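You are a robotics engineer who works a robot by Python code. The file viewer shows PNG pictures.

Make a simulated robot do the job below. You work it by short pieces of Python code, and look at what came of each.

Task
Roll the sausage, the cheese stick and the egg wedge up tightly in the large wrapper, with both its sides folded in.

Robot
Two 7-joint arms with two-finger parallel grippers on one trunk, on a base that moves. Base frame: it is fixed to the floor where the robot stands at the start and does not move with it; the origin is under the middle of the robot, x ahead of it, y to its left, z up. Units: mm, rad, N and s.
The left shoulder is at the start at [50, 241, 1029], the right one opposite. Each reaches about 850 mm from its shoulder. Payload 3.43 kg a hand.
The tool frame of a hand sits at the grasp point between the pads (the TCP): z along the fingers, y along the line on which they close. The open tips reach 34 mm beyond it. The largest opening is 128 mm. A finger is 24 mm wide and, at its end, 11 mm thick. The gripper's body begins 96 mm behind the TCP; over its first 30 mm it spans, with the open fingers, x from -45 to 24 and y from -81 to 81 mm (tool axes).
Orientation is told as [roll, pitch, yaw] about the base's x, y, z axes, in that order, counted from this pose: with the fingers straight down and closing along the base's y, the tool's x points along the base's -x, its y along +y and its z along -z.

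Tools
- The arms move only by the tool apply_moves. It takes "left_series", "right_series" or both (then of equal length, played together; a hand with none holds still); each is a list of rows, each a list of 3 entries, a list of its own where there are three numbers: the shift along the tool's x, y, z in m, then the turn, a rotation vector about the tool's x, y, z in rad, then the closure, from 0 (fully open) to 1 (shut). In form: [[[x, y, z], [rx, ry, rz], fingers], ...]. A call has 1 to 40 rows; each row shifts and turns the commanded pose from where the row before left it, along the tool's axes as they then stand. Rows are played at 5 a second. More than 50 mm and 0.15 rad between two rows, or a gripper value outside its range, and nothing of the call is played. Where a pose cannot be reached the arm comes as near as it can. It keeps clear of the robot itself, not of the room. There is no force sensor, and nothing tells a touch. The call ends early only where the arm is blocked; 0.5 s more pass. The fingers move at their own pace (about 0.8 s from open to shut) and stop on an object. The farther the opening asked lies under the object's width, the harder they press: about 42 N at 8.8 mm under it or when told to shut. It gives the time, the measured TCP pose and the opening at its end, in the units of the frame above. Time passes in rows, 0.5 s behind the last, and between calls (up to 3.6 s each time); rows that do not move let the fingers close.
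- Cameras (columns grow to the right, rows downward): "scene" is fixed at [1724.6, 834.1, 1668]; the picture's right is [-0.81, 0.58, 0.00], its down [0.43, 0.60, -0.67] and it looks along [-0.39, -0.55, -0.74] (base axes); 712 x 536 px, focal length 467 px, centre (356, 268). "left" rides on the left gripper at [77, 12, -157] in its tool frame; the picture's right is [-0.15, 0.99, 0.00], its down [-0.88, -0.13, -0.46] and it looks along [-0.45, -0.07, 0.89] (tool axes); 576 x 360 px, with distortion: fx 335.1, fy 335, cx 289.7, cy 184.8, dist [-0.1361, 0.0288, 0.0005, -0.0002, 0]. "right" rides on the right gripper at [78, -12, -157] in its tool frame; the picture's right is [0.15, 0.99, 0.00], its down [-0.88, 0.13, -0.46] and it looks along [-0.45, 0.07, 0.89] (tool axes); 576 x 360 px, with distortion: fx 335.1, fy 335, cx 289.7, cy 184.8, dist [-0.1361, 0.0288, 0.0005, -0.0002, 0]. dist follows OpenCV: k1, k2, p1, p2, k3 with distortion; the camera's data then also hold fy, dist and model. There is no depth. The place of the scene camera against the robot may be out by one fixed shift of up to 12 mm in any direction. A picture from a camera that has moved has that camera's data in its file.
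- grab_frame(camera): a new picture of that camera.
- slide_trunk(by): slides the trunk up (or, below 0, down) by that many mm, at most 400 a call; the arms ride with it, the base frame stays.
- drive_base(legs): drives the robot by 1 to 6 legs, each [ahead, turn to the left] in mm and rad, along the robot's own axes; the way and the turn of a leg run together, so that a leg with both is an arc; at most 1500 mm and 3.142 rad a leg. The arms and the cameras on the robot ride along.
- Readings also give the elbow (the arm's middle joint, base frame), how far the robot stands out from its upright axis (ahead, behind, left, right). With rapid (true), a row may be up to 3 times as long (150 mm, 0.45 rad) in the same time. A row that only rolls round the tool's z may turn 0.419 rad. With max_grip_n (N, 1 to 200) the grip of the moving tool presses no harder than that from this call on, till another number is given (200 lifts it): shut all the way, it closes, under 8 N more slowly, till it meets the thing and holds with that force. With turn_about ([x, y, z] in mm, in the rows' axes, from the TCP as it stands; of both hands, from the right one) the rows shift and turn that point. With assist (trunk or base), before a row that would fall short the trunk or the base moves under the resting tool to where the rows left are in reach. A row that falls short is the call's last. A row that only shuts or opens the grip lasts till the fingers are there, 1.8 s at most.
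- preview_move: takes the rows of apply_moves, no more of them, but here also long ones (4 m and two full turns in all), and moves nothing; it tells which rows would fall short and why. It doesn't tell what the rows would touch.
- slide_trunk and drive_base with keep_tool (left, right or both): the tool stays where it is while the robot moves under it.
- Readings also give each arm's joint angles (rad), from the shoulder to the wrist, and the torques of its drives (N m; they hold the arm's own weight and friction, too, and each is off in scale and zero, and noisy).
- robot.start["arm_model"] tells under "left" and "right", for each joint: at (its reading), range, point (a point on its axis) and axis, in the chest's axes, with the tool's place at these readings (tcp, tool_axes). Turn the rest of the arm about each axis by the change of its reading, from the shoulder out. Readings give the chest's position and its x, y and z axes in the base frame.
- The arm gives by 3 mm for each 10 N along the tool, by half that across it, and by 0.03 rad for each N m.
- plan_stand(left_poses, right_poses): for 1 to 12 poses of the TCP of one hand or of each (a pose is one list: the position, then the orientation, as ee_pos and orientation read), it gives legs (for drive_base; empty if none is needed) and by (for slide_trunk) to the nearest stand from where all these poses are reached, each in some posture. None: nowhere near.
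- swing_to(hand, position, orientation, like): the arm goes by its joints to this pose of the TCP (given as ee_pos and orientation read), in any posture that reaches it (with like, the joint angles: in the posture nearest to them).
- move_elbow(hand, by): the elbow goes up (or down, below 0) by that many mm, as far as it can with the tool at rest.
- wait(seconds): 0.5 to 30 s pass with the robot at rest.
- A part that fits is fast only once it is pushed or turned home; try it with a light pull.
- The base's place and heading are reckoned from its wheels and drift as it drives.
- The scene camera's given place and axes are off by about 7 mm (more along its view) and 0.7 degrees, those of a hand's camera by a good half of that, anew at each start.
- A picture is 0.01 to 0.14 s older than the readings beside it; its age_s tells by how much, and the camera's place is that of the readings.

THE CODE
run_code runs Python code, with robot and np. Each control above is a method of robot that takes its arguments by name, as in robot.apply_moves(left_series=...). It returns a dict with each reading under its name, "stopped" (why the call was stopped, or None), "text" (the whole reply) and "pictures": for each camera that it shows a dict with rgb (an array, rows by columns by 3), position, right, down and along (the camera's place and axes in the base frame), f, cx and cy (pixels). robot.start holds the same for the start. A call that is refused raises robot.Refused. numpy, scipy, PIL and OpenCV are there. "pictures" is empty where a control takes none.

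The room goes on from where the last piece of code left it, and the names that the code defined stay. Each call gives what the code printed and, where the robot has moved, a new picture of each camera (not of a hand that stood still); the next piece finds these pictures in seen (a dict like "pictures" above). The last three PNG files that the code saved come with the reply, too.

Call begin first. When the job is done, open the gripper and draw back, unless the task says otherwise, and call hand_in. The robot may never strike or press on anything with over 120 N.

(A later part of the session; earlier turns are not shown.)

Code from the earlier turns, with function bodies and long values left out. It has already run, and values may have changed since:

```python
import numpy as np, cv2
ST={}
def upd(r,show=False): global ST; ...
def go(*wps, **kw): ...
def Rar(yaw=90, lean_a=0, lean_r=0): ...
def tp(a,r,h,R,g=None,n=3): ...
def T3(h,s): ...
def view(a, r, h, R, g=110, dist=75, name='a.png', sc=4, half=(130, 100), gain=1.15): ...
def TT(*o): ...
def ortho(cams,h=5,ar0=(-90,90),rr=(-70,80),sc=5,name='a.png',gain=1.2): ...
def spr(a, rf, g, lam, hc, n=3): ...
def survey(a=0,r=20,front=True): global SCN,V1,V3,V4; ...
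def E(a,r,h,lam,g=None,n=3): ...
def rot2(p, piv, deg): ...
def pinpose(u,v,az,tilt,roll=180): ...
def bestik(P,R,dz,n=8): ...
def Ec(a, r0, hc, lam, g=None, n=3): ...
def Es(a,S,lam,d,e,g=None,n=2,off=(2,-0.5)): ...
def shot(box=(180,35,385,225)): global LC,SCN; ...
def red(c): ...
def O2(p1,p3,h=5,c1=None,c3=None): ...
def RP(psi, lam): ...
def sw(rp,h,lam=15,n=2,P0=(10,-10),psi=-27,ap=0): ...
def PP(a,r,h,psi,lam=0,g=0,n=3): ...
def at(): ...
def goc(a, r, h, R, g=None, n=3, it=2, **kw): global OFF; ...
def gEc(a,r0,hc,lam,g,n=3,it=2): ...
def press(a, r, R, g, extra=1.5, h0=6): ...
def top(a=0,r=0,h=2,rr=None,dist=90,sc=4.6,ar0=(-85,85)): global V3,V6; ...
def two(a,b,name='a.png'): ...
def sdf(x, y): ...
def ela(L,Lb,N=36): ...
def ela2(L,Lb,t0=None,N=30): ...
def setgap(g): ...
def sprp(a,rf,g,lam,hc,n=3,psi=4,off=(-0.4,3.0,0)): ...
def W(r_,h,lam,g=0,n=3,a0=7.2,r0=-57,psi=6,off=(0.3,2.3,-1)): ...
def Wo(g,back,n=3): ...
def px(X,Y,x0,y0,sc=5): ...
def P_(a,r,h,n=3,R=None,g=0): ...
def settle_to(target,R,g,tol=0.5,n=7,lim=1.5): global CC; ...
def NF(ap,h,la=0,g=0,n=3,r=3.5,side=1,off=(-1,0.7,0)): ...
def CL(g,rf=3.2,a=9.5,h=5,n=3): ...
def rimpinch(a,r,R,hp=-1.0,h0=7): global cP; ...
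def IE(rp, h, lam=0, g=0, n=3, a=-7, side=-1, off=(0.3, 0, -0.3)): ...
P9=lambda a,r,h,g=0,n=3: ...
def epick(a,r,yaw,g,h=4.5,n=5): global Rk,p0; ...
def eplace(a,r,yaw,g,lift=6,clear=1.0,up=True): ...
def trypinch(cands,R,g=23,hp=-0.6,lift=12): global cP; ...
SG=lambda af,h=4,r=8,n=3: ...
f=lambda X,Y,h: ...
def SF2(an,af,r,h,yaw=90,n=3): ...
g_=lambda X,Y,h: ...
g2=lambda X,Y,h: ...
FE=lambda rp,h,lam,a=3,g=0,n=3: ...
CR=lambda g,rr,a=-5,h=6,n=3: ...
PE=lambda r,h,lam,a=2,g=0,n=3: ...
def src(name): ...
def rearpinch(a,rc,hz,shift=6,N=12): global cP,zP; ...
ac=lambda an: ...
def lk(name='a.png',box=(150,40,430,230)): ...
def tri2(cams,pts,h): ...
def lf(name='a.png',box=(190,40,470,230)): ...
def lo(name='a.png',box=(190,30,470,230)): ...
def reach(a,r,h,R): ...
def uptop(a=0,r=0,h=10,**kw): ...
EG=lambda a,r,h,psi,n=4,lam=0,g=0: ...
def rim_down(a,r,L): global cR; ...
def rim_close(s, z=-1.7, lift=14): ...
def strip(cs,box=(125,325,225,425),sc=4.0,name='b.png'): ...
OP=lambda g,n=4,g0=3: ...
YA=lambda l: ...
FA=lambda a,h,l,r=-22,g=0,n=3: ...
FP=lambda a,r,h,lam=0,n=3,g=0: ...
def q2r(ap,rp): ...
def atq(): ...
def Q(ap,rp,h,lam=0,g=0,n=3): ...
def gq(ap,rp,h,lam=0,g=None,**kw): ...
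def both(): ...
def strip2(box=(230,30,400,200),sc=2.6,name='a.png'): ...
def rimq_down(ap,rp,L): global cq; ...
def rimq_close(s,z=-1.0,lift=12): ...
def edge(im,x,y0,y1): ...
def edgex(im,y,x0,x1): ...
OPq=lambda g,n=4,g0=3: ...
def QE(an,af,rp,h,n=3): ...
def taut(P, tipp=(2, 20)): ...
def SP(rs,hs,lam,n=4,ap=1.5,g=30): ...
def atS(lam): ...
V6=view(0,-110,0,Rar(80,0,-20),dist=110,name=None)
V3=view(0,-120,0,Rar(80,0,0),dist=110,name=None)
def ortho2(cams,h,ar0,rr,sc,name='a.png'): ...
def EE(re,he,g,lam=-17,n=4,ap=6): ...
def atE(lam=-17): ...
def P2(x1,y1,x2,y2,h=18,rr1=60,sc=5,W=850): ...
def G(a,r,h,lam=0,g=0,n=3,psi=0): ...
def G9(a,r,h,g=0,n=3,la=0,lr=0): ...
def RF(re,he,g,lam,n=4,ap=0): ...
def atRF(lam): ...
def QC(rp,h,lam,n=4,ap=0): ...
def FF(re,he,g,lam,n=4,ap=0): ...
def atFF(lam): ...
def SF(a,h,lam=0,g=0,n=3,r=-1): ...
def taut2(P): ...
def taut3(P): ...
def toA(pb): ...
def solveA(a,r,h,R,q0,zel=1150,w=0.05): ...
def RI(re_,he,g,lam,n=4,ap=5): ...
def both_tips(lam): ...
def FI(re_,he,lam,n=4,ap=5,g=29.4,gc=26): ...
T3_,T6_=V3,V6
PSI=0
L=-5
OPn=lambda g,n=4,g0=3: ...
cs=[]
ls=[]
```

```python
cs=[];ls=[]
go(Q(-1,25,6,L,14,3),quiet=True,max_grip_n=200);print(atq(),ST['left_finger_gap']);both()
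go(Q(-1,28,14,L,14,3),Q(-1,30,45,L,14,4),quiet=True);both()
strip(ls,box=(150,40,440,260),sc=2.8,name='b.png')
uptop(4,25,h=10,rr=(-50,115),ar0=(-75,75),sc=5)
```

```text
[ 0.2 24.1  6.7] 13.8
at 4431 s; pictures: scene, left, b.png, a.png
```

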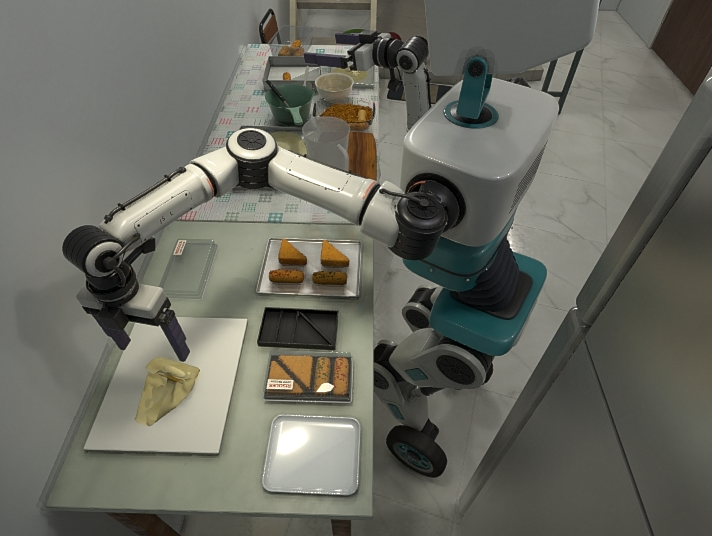

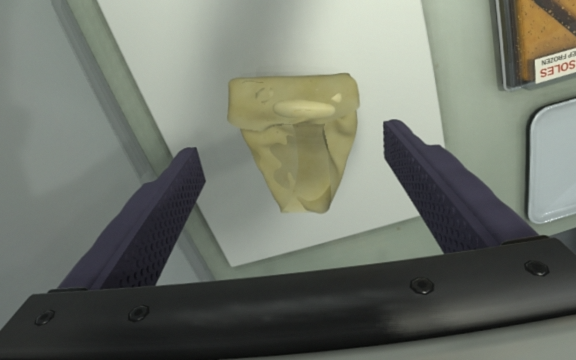

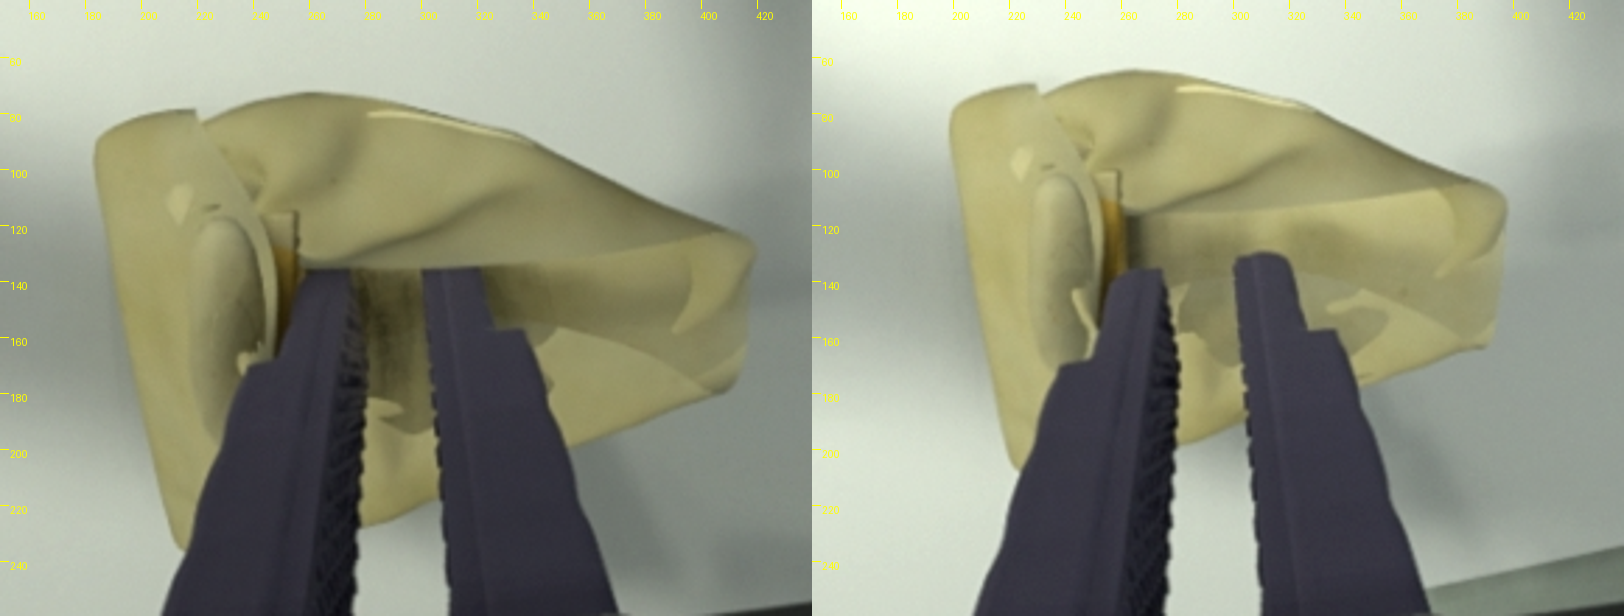

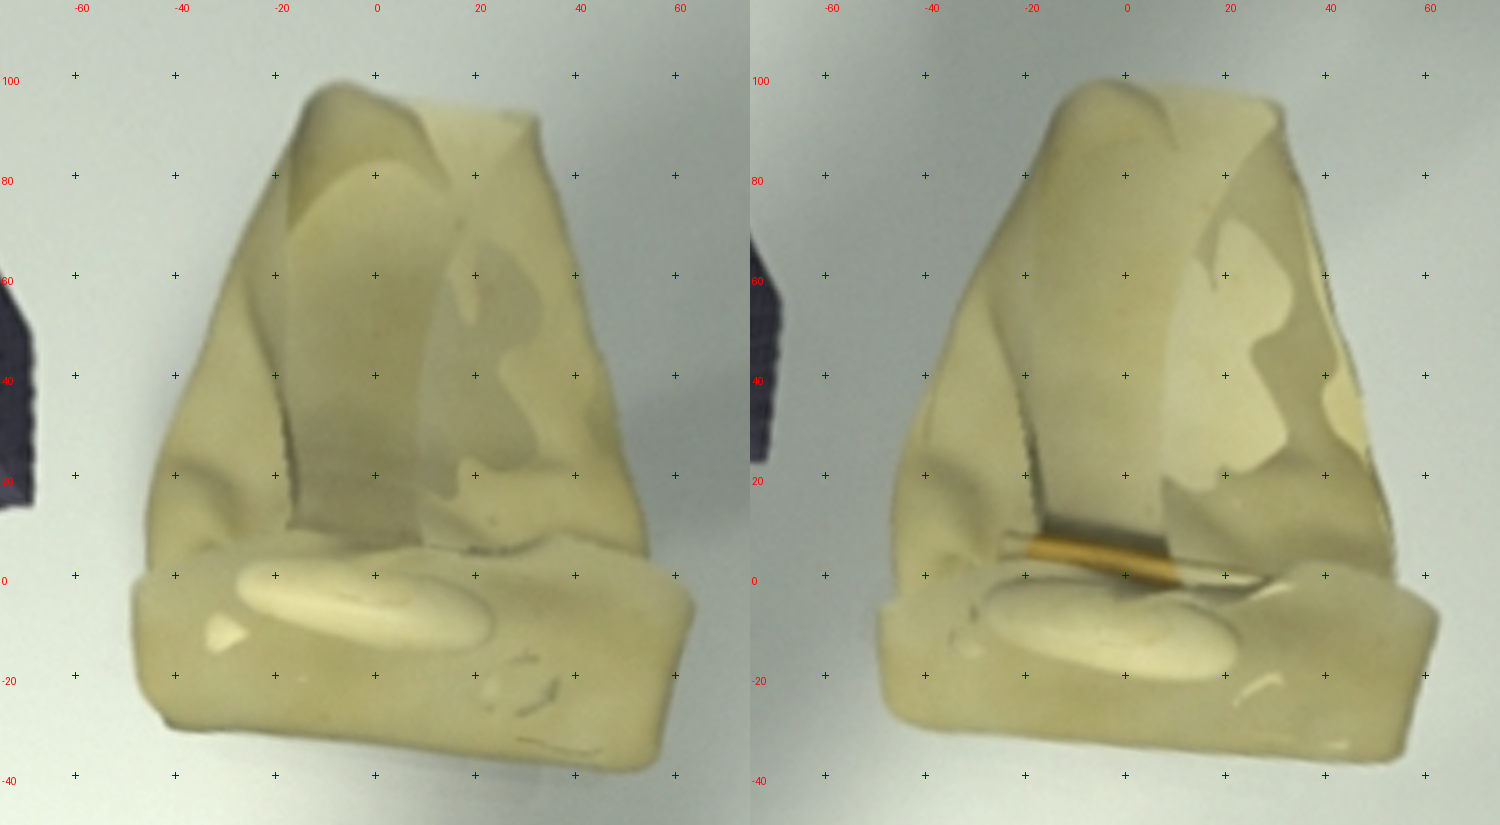

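```python
O=np.array([-4.5,5.5]);PSI=-4;L=-10
x=q2r(0,17)
go(tp(x[0],x[1],95,Rar(90,0,0),20,3),quiet=True,max_grip_n=200)
go(tp(x[0],x[1],70,RP(PSI,L),4,6),quiet=True,astep=0.14,max_grip_n=200);setgap(4)
gq(0,19,30,L,4,n=4,it=2)
cs=[];ls=[]
gq(0,17,12,L,4,n=4,it=2);both()
for hh in (7,4,2):
    go(Q(0,16,hh,L,4,2),quiet=True);print(hh,atq(),ST['left_finger_gap'])
both()
strip(ls,box=(150,40,440,260),sc=2.8,name='a.png');strip(cs,box=(115,335,215,435),name='b.png',sc=6)
```

```text
gap set 4.0
at [-3.4 24.4 29.9] off [2.1 1.5 1.8] gap 4.0
 q [-0.2 18.9 29.9]
at [-3.8 21.6 11.3] off [3.9 0.8 1.7] gap 4.0
 q [-0.4 16.1 11.3]
7 [-0.7 16.5  6.5] 4.0
4 [-0.4 17.4  4.8] 4.0
2 [-1.2 17.2  3.5] 4.0
at 4441 s; pictures: scene, left, a.png, b.png
```

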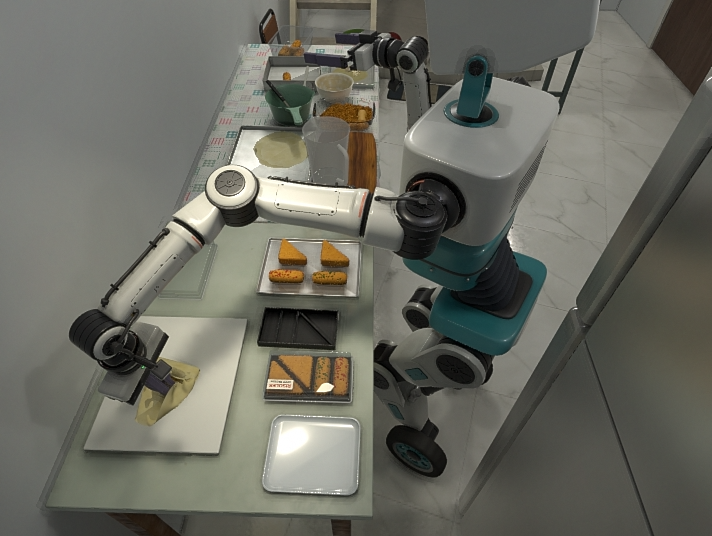

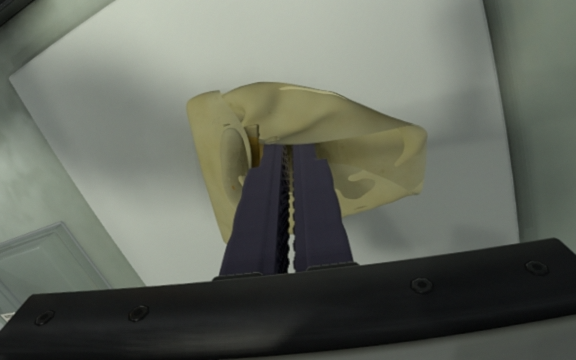

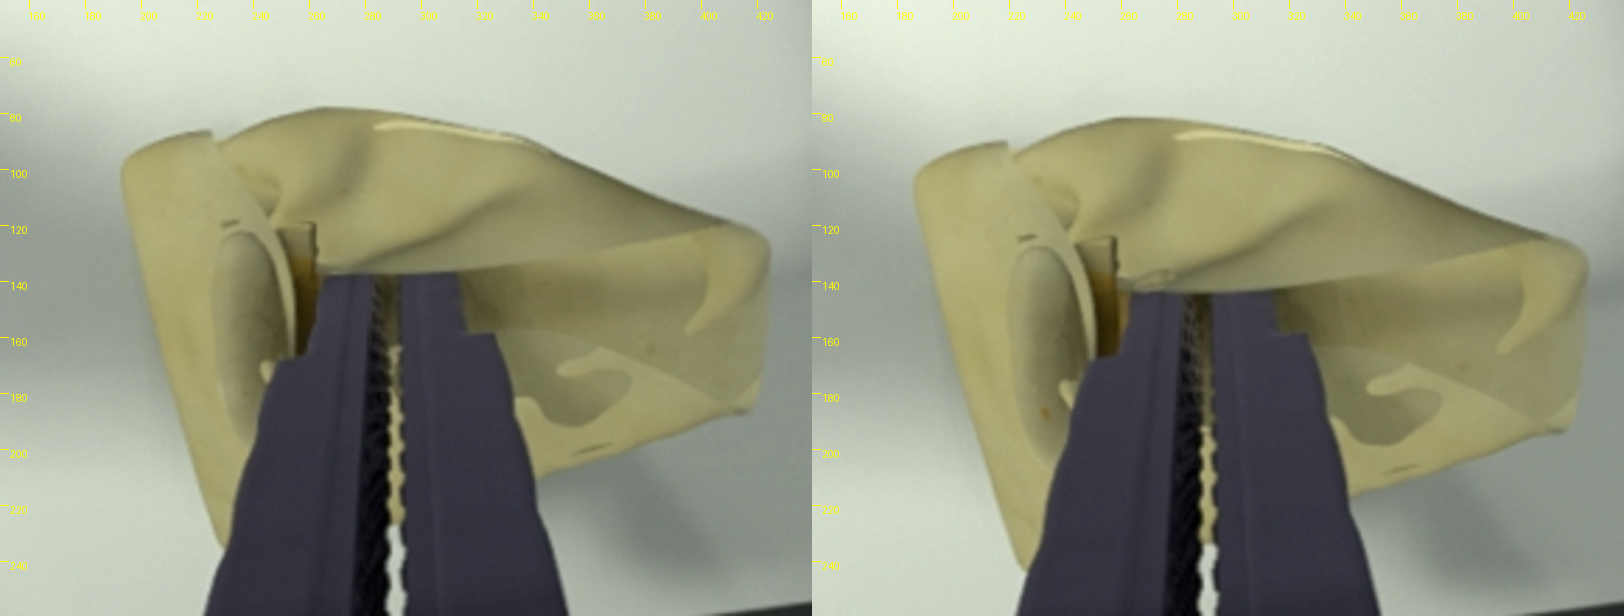

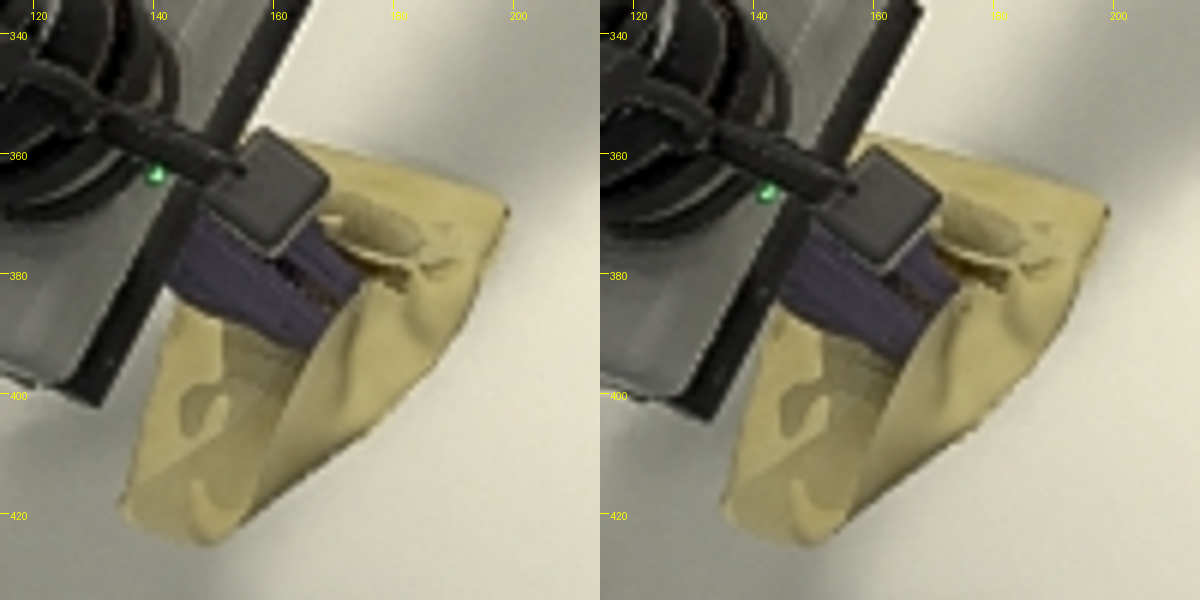

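```python
OPn=lambda g,n=4,g0=4: Q(0,16-(g-g0)/2*0.985,0.8+(g-g0)/2*0.174,L,g,n)
cs=[];ls=[]
go(OPn(4,2),quiet=True);print(atq());both()
for g in (10,15):
    go(OPn(g),quiet=True,max_grip_n=200);print(atq(),ST['left_finger_gap']);both()
strip(ls,box=(160,60,450,260),sc=2.1,name='a.png');strip(cs,box=(115,335,215,435),name='b.png',sc=6)
```

```text
[-1.  16.8  3.3]
[-0.4 13.3  5.4] 8.3
[-0.4 12.5  4.4] 15.0
at 4443 s; pictures: scene, left, a.png, b.png
```

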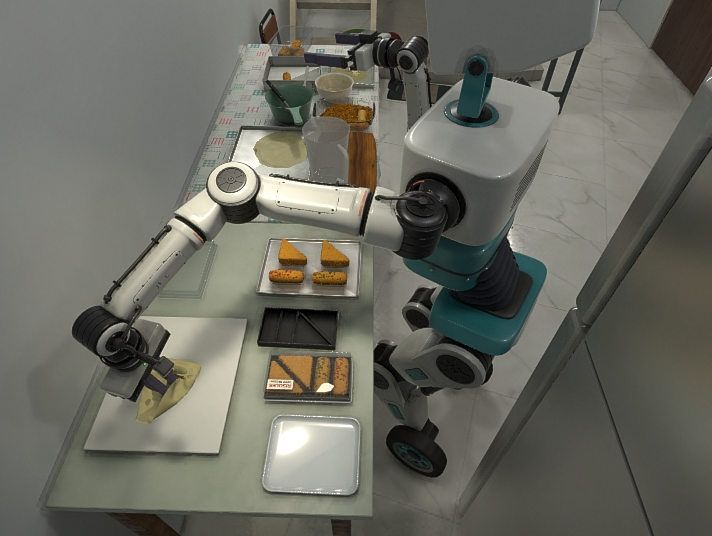

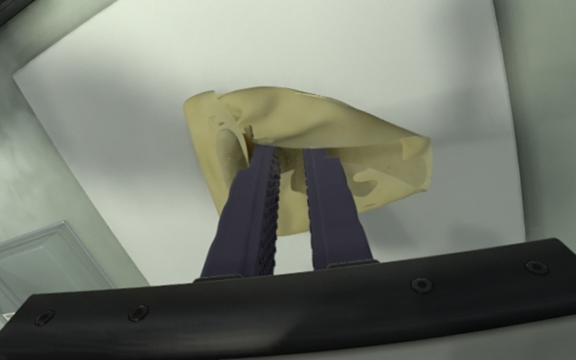

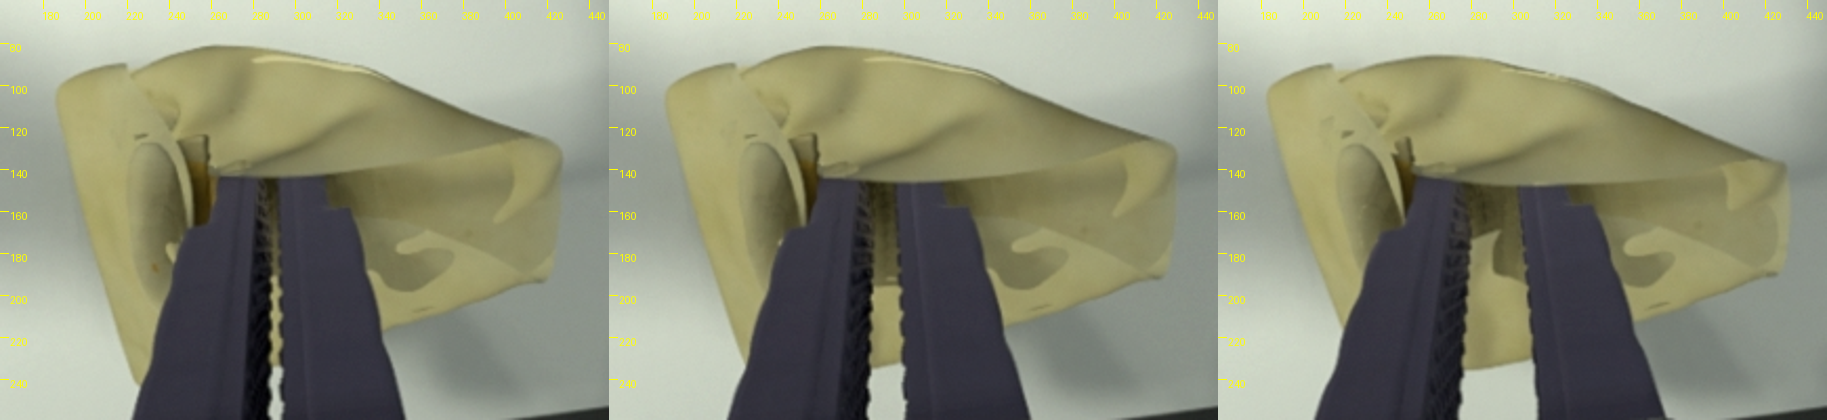

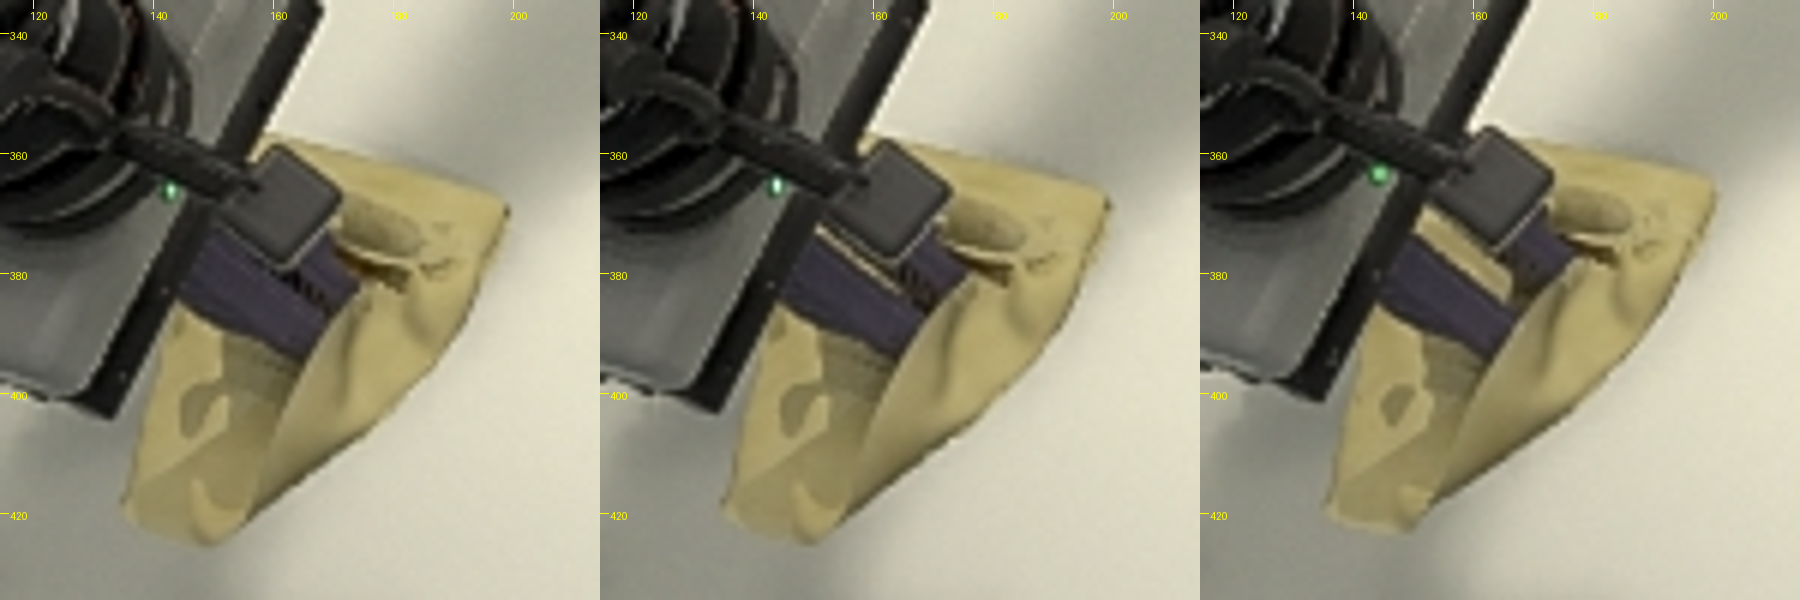

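```python
cs=[];ls=[];both()
for g in (20,):
    go(OPn(g),quiet=True,max_grip_n=200);print(atq(),ST['left_finger_gap']);both()
upd(robot.wait(seconds=3));both()
strip(ls,box=(160,60,450,260),sc=2.1,name='a.png');strip(cs,box=(115,335,215,435),name='b.png',sc=6)
strip(ls,box=(170,80,290,220),sc=5,name='c.png')
```

```text
[-0.6 10.   4.5] 19.6
at 4449 s; pictures: scene, left, a.png, b.png, c.png
```

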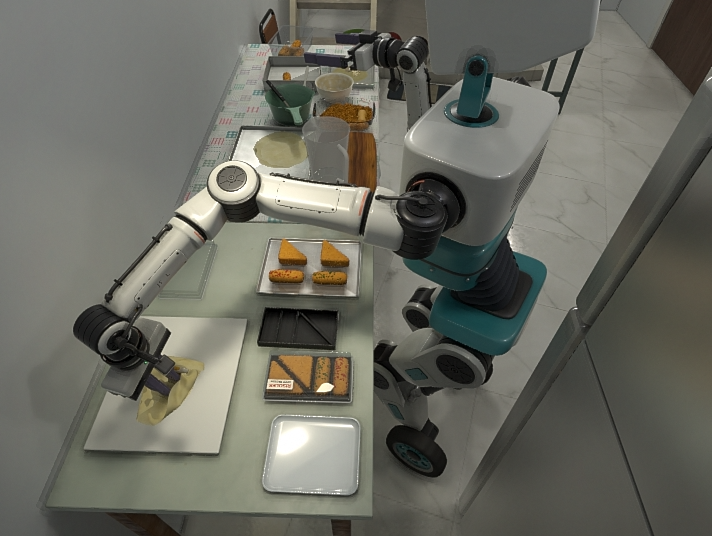

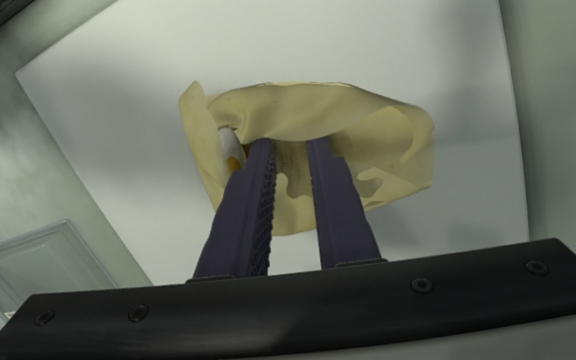

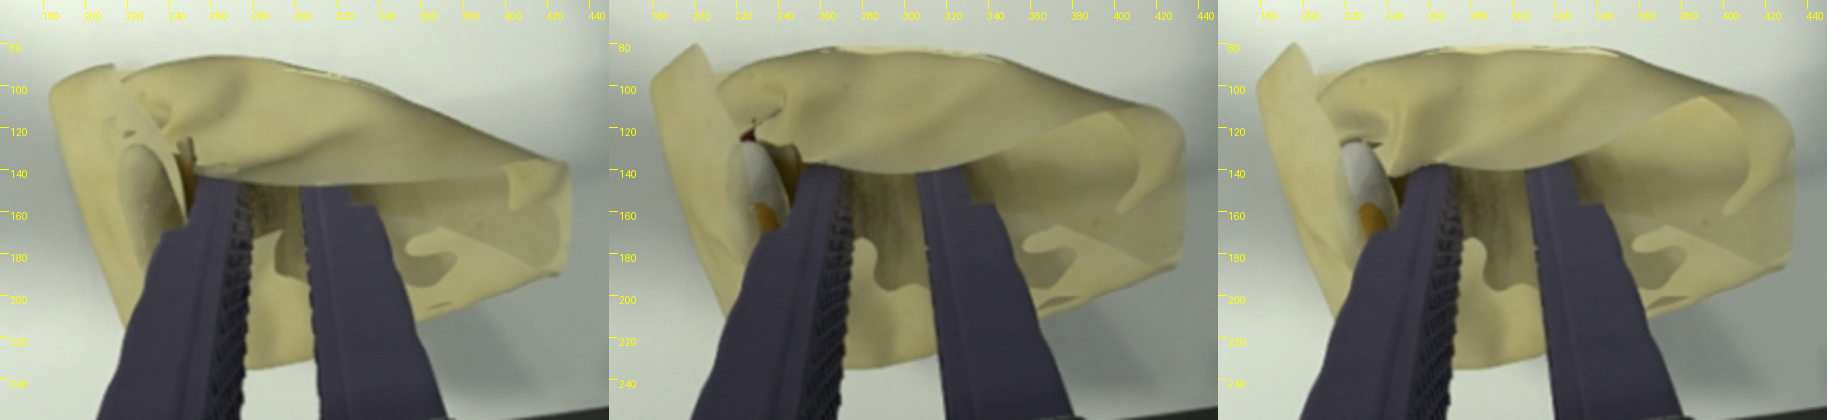

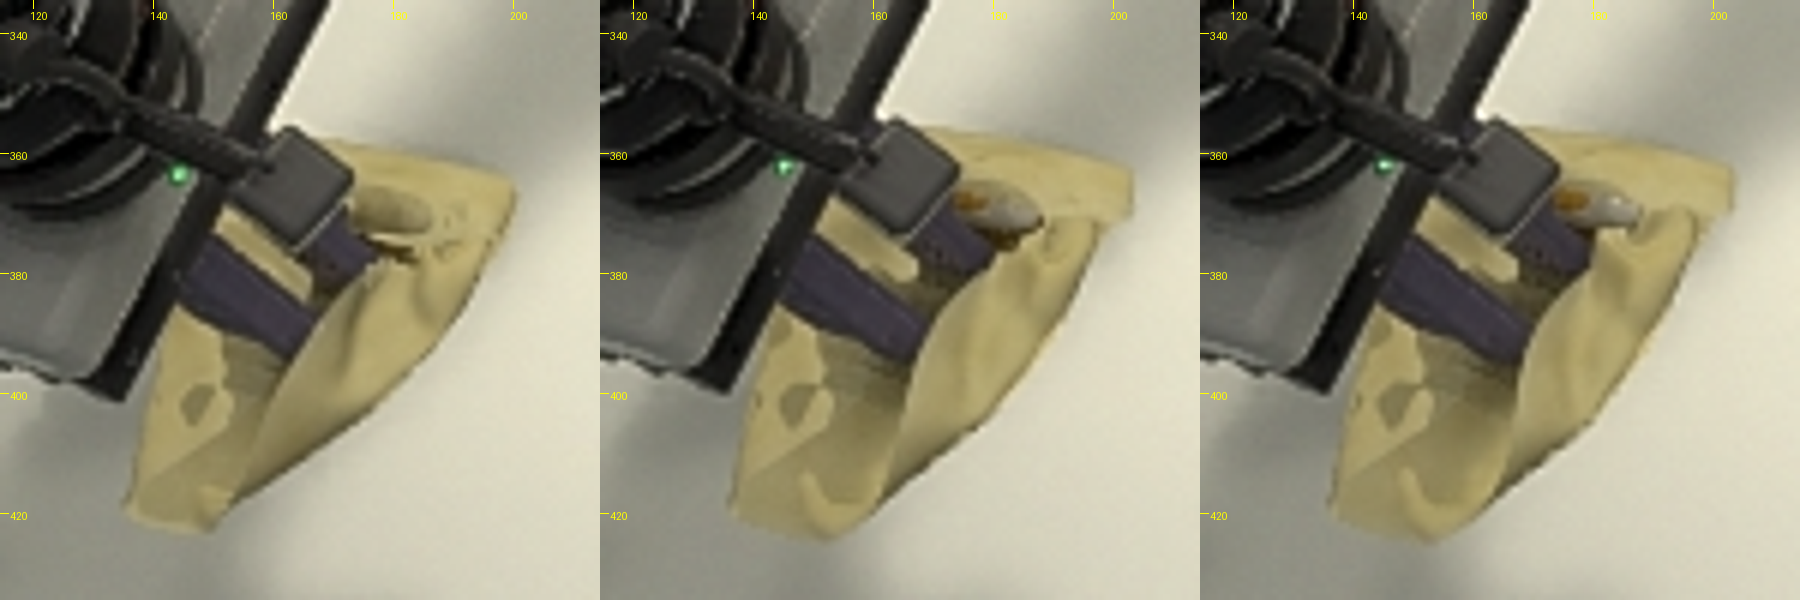

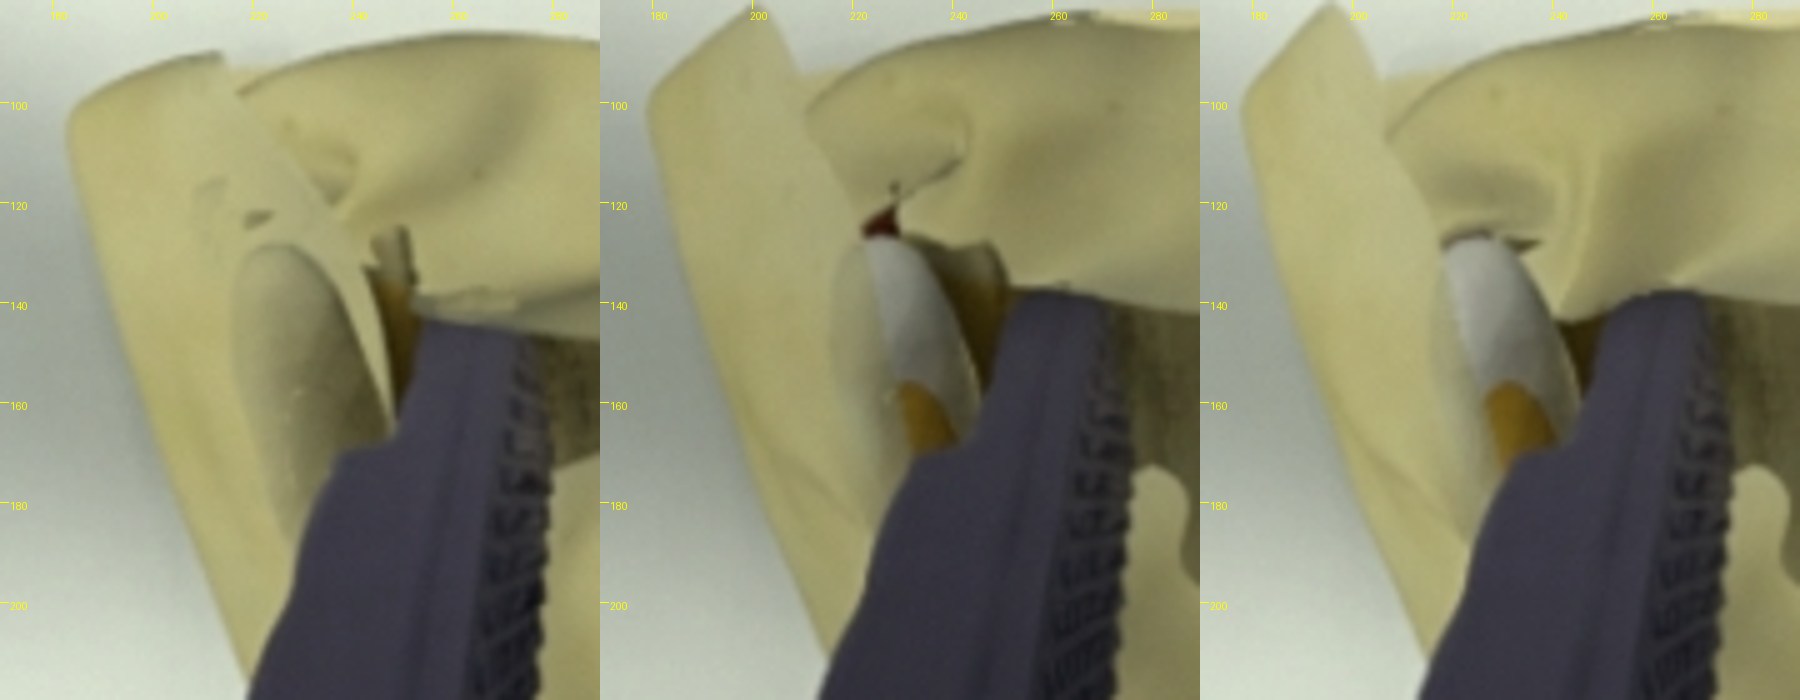

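```python
cs=[];ls=[]
go(Q(0,10,7,L,20,3),quiet=True,max_grip_n=200);print(atq(),ST['left_finger_gap']);both()
go(Q(0,14,14,L,20,3),Q(0,18,45,L,20,4),quiet=True);both()
strip(ls,box=(150,40,440,260),sc=2.8,name='b.png')
uptop(4,20,h=12,rr=(-60,105),ar0=(-75,75),sc=5)
```

```text
[-0.8 10.2  7.6] 19.7
at 4459 s; pictures: scene, left, b.png, a.png
```

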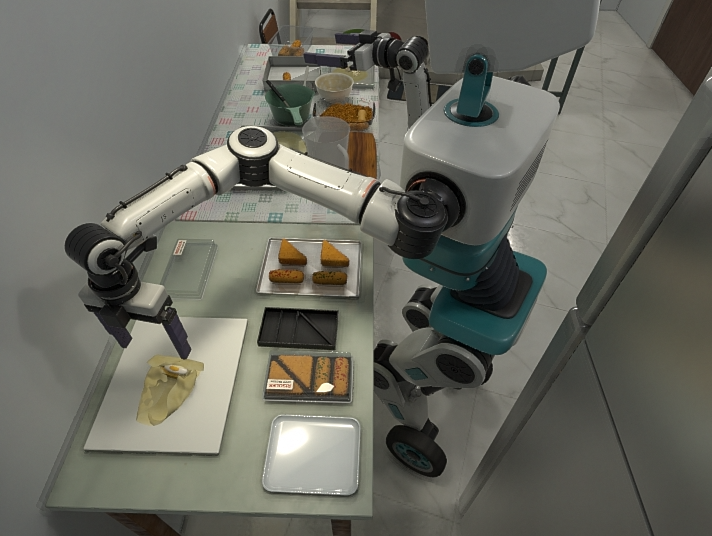

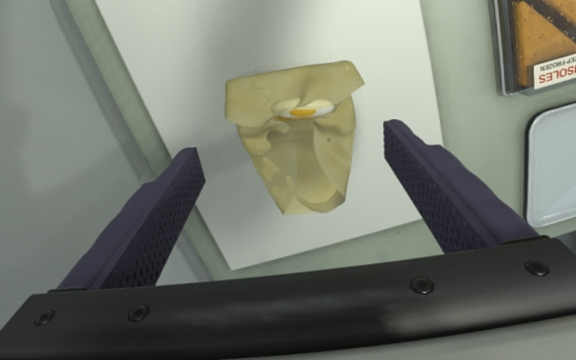

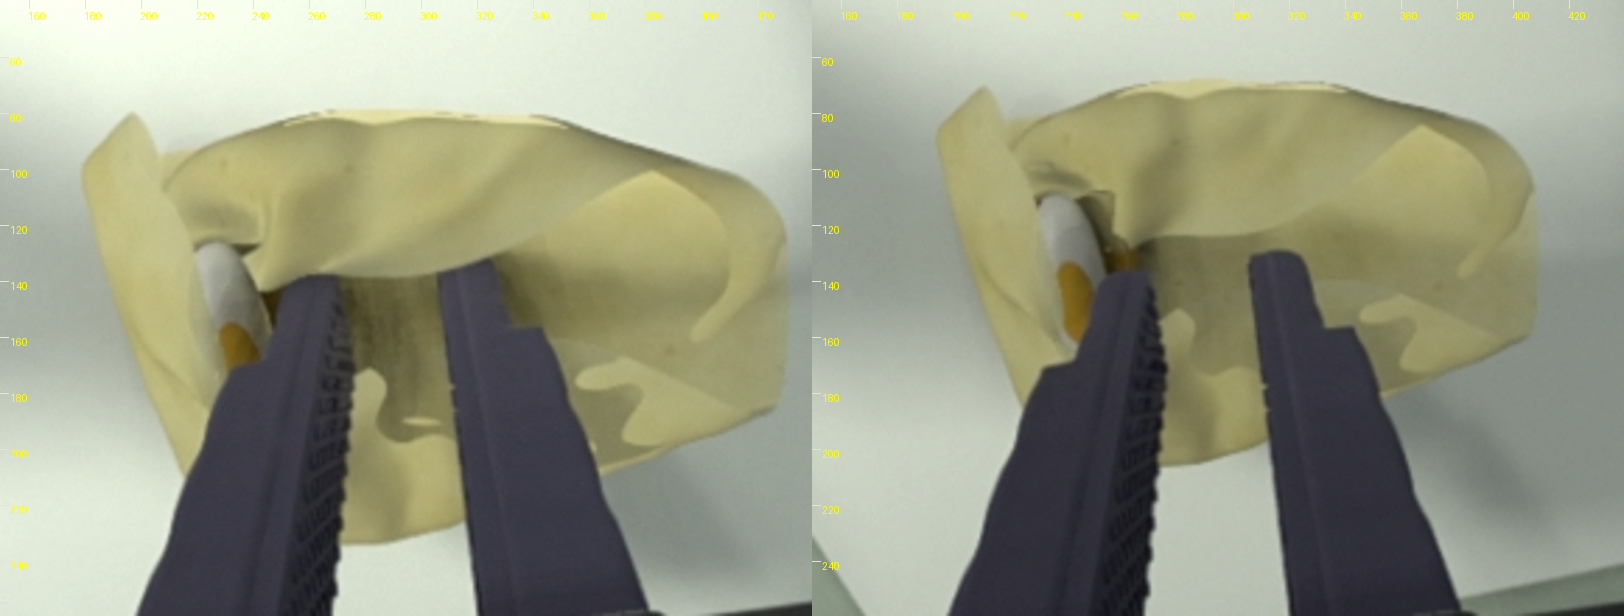

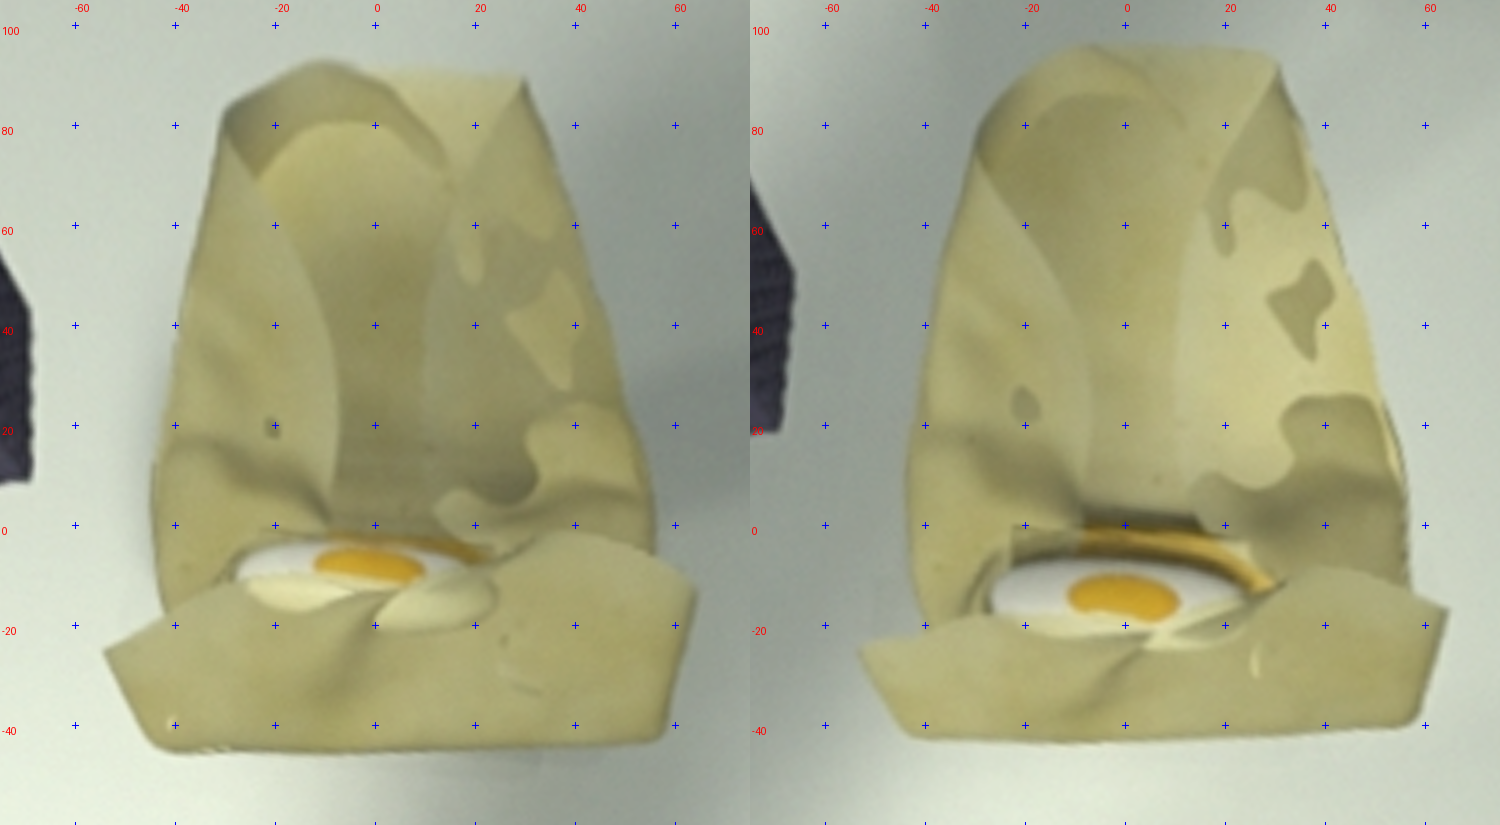

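```python
T3_,T6_=V3,V6
for nm,p in {'flap near corner':[(-54,-25.5),(-53.5,-25)],'flap far corner':[(64.5,-12.5),(64.5,-17)],'flap far peak':[(38,-1),(40,-8)],'rim mid':[(2,-13.5),(4,-22)],'rim near':[(-28,-11),(-28,-18)],'yolk':[(-1.3,-8.5),(-0.5,-14.5)],'fold':[(0,-45.5),(0,-43.3)]}.items():
    print(nm,tri2([V3,V6],p,12))
go(tp(4,0,95,Rar(0,0,0),100,7),quiet=True,astep=0.14)
R1=view(5,-12,14,Rar(0,0,-38),g=110,dist=50,name='a.png',sc=5,half=(90,100))
go(tp(0,-10,95,Rar(0,0,0),100,7),quiet=True,astep=0.14)
N1=view(-15,-15,12,Rar(0,42,0),g=110,dist=60,name='b.png',sc=5,half=(100,80))
go(tp(0,-10,100,Rar(0,0,0),100,7),quiet=True,astep=0.14);print(ST['left_elbow'])
```

```text
flap near corner [-54.  -25.3  10.9]
flap far corner [ 62.4 -14.8  21.4]
flap far peak [37.1 -5.1 26.2]
rim mid [  2.9 -17.8  29.3]
rim near [-26.5 -14.7  26.3]
yolk [ -0.8 -11.8  24.4]
fold [ -0.  -44.9   7.1]
[1458.6, 162.3, 1195.9]
at 4469 s; pictures: scene, left, a.png, b.png
```

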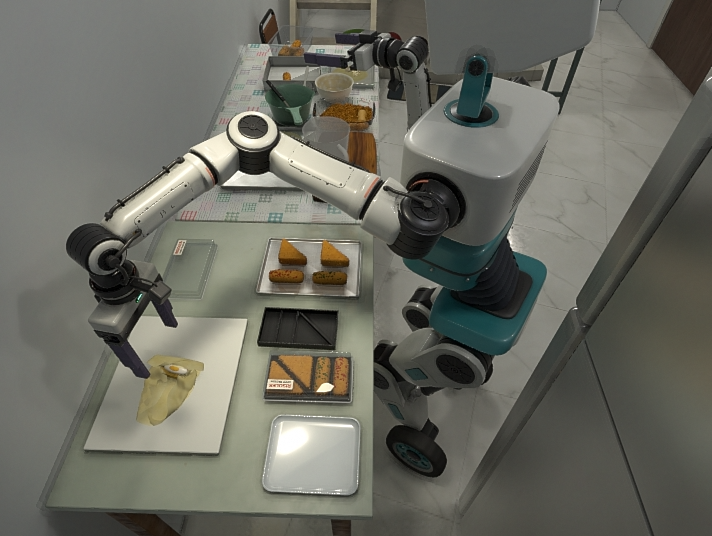

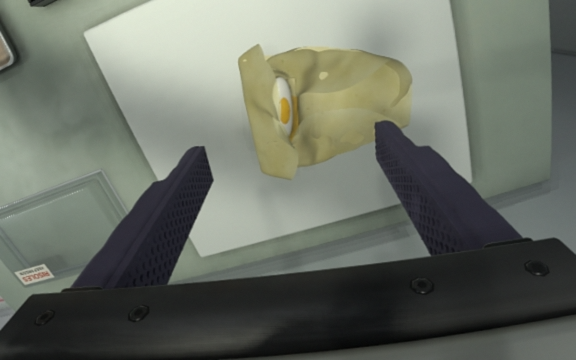

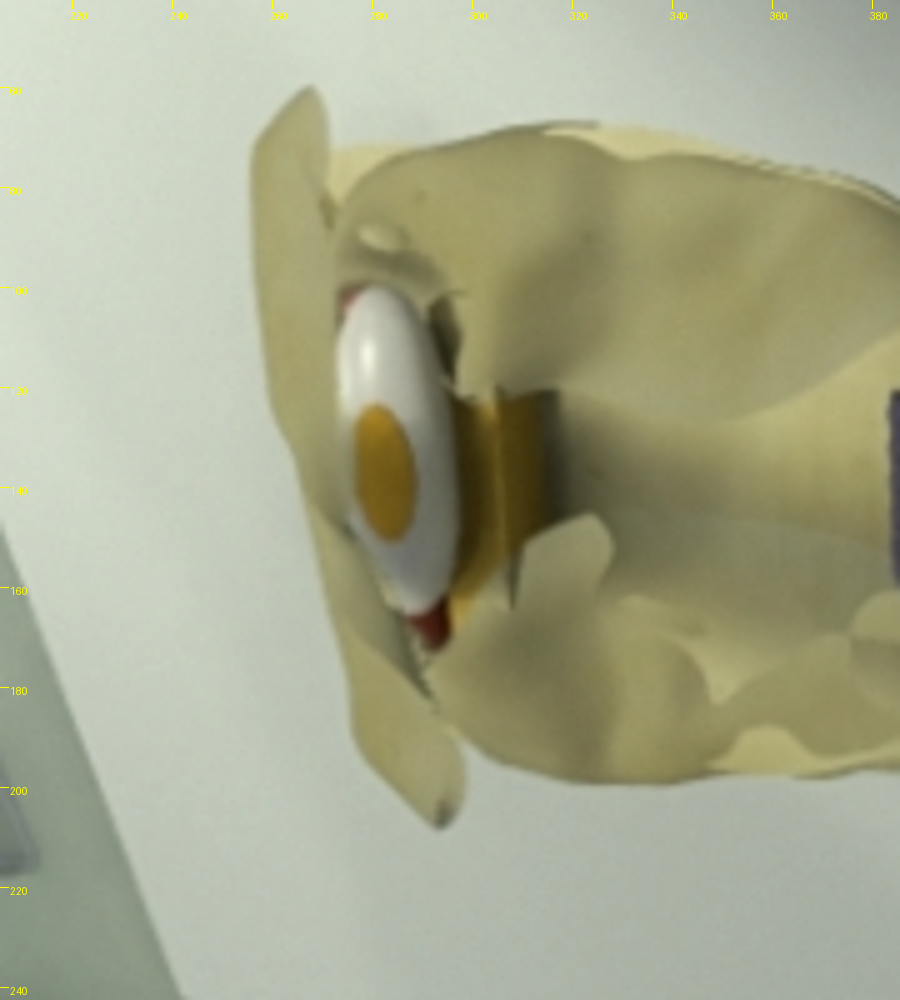

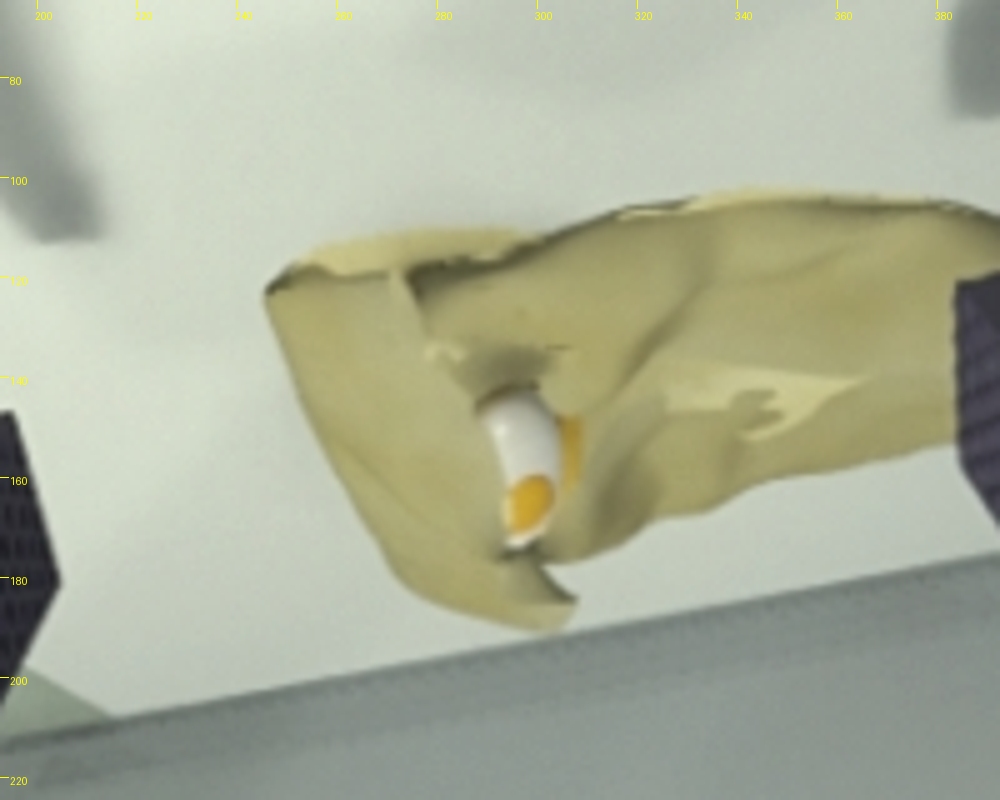

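```python
O=np.array([0.,0.]);PSI=0
go(tp(3,-25,70,RP(0,0),58,5),quiet=True,max_grip_n=200);setgap(58)
gq(3,-24,34,0,58,n=3,it=2)
gq(3,-24,14,0,58,n=4,it=2)
cs=[];ls=[]
go(RI(4.5,4.5,58,0,3,ap=3),quiet=True);both_tips(0);both()
go(RI(2,4.5,47,0,5,ap=3),quiet=True,max_grip_n=10);both_tips(0);both()
go(RI(1.5,4.5,40,0,5,ap=3),quiet=True,max_grip_n=10);both_tips(0);both()
strip(ls,box=(200,30,400,250),sc=2.9,name='a.png');strip(cs,box=(130,325,220,415),name='b.png',sc=6)
```

```text
gap set 58.3
at [  2.5 -22.9  33.6] off [3.9 2.6 2.2] gap 58.3
 q [  2.5 -22.9  33.6]
at [  2.7 -23.6  14.6] off [2.4 1.4 1.8] gap 58.3
 q [  2.7 -23.6  14.6]
a 4.5 front [-54.    4.3] rear [4.2 4.3] gap 58.3 elbow z 1145.3
a 5.0 front [-44.3   4.5] rear [2.3 4.5] gap 46.6 elbow z 1144.1
a 3.3 front [-38.3   4.1] rear [1.3 4.1] gap 39.6 elbow z 1143.7
at 4481 s; pictures: scene, left, a.png, b.png
```

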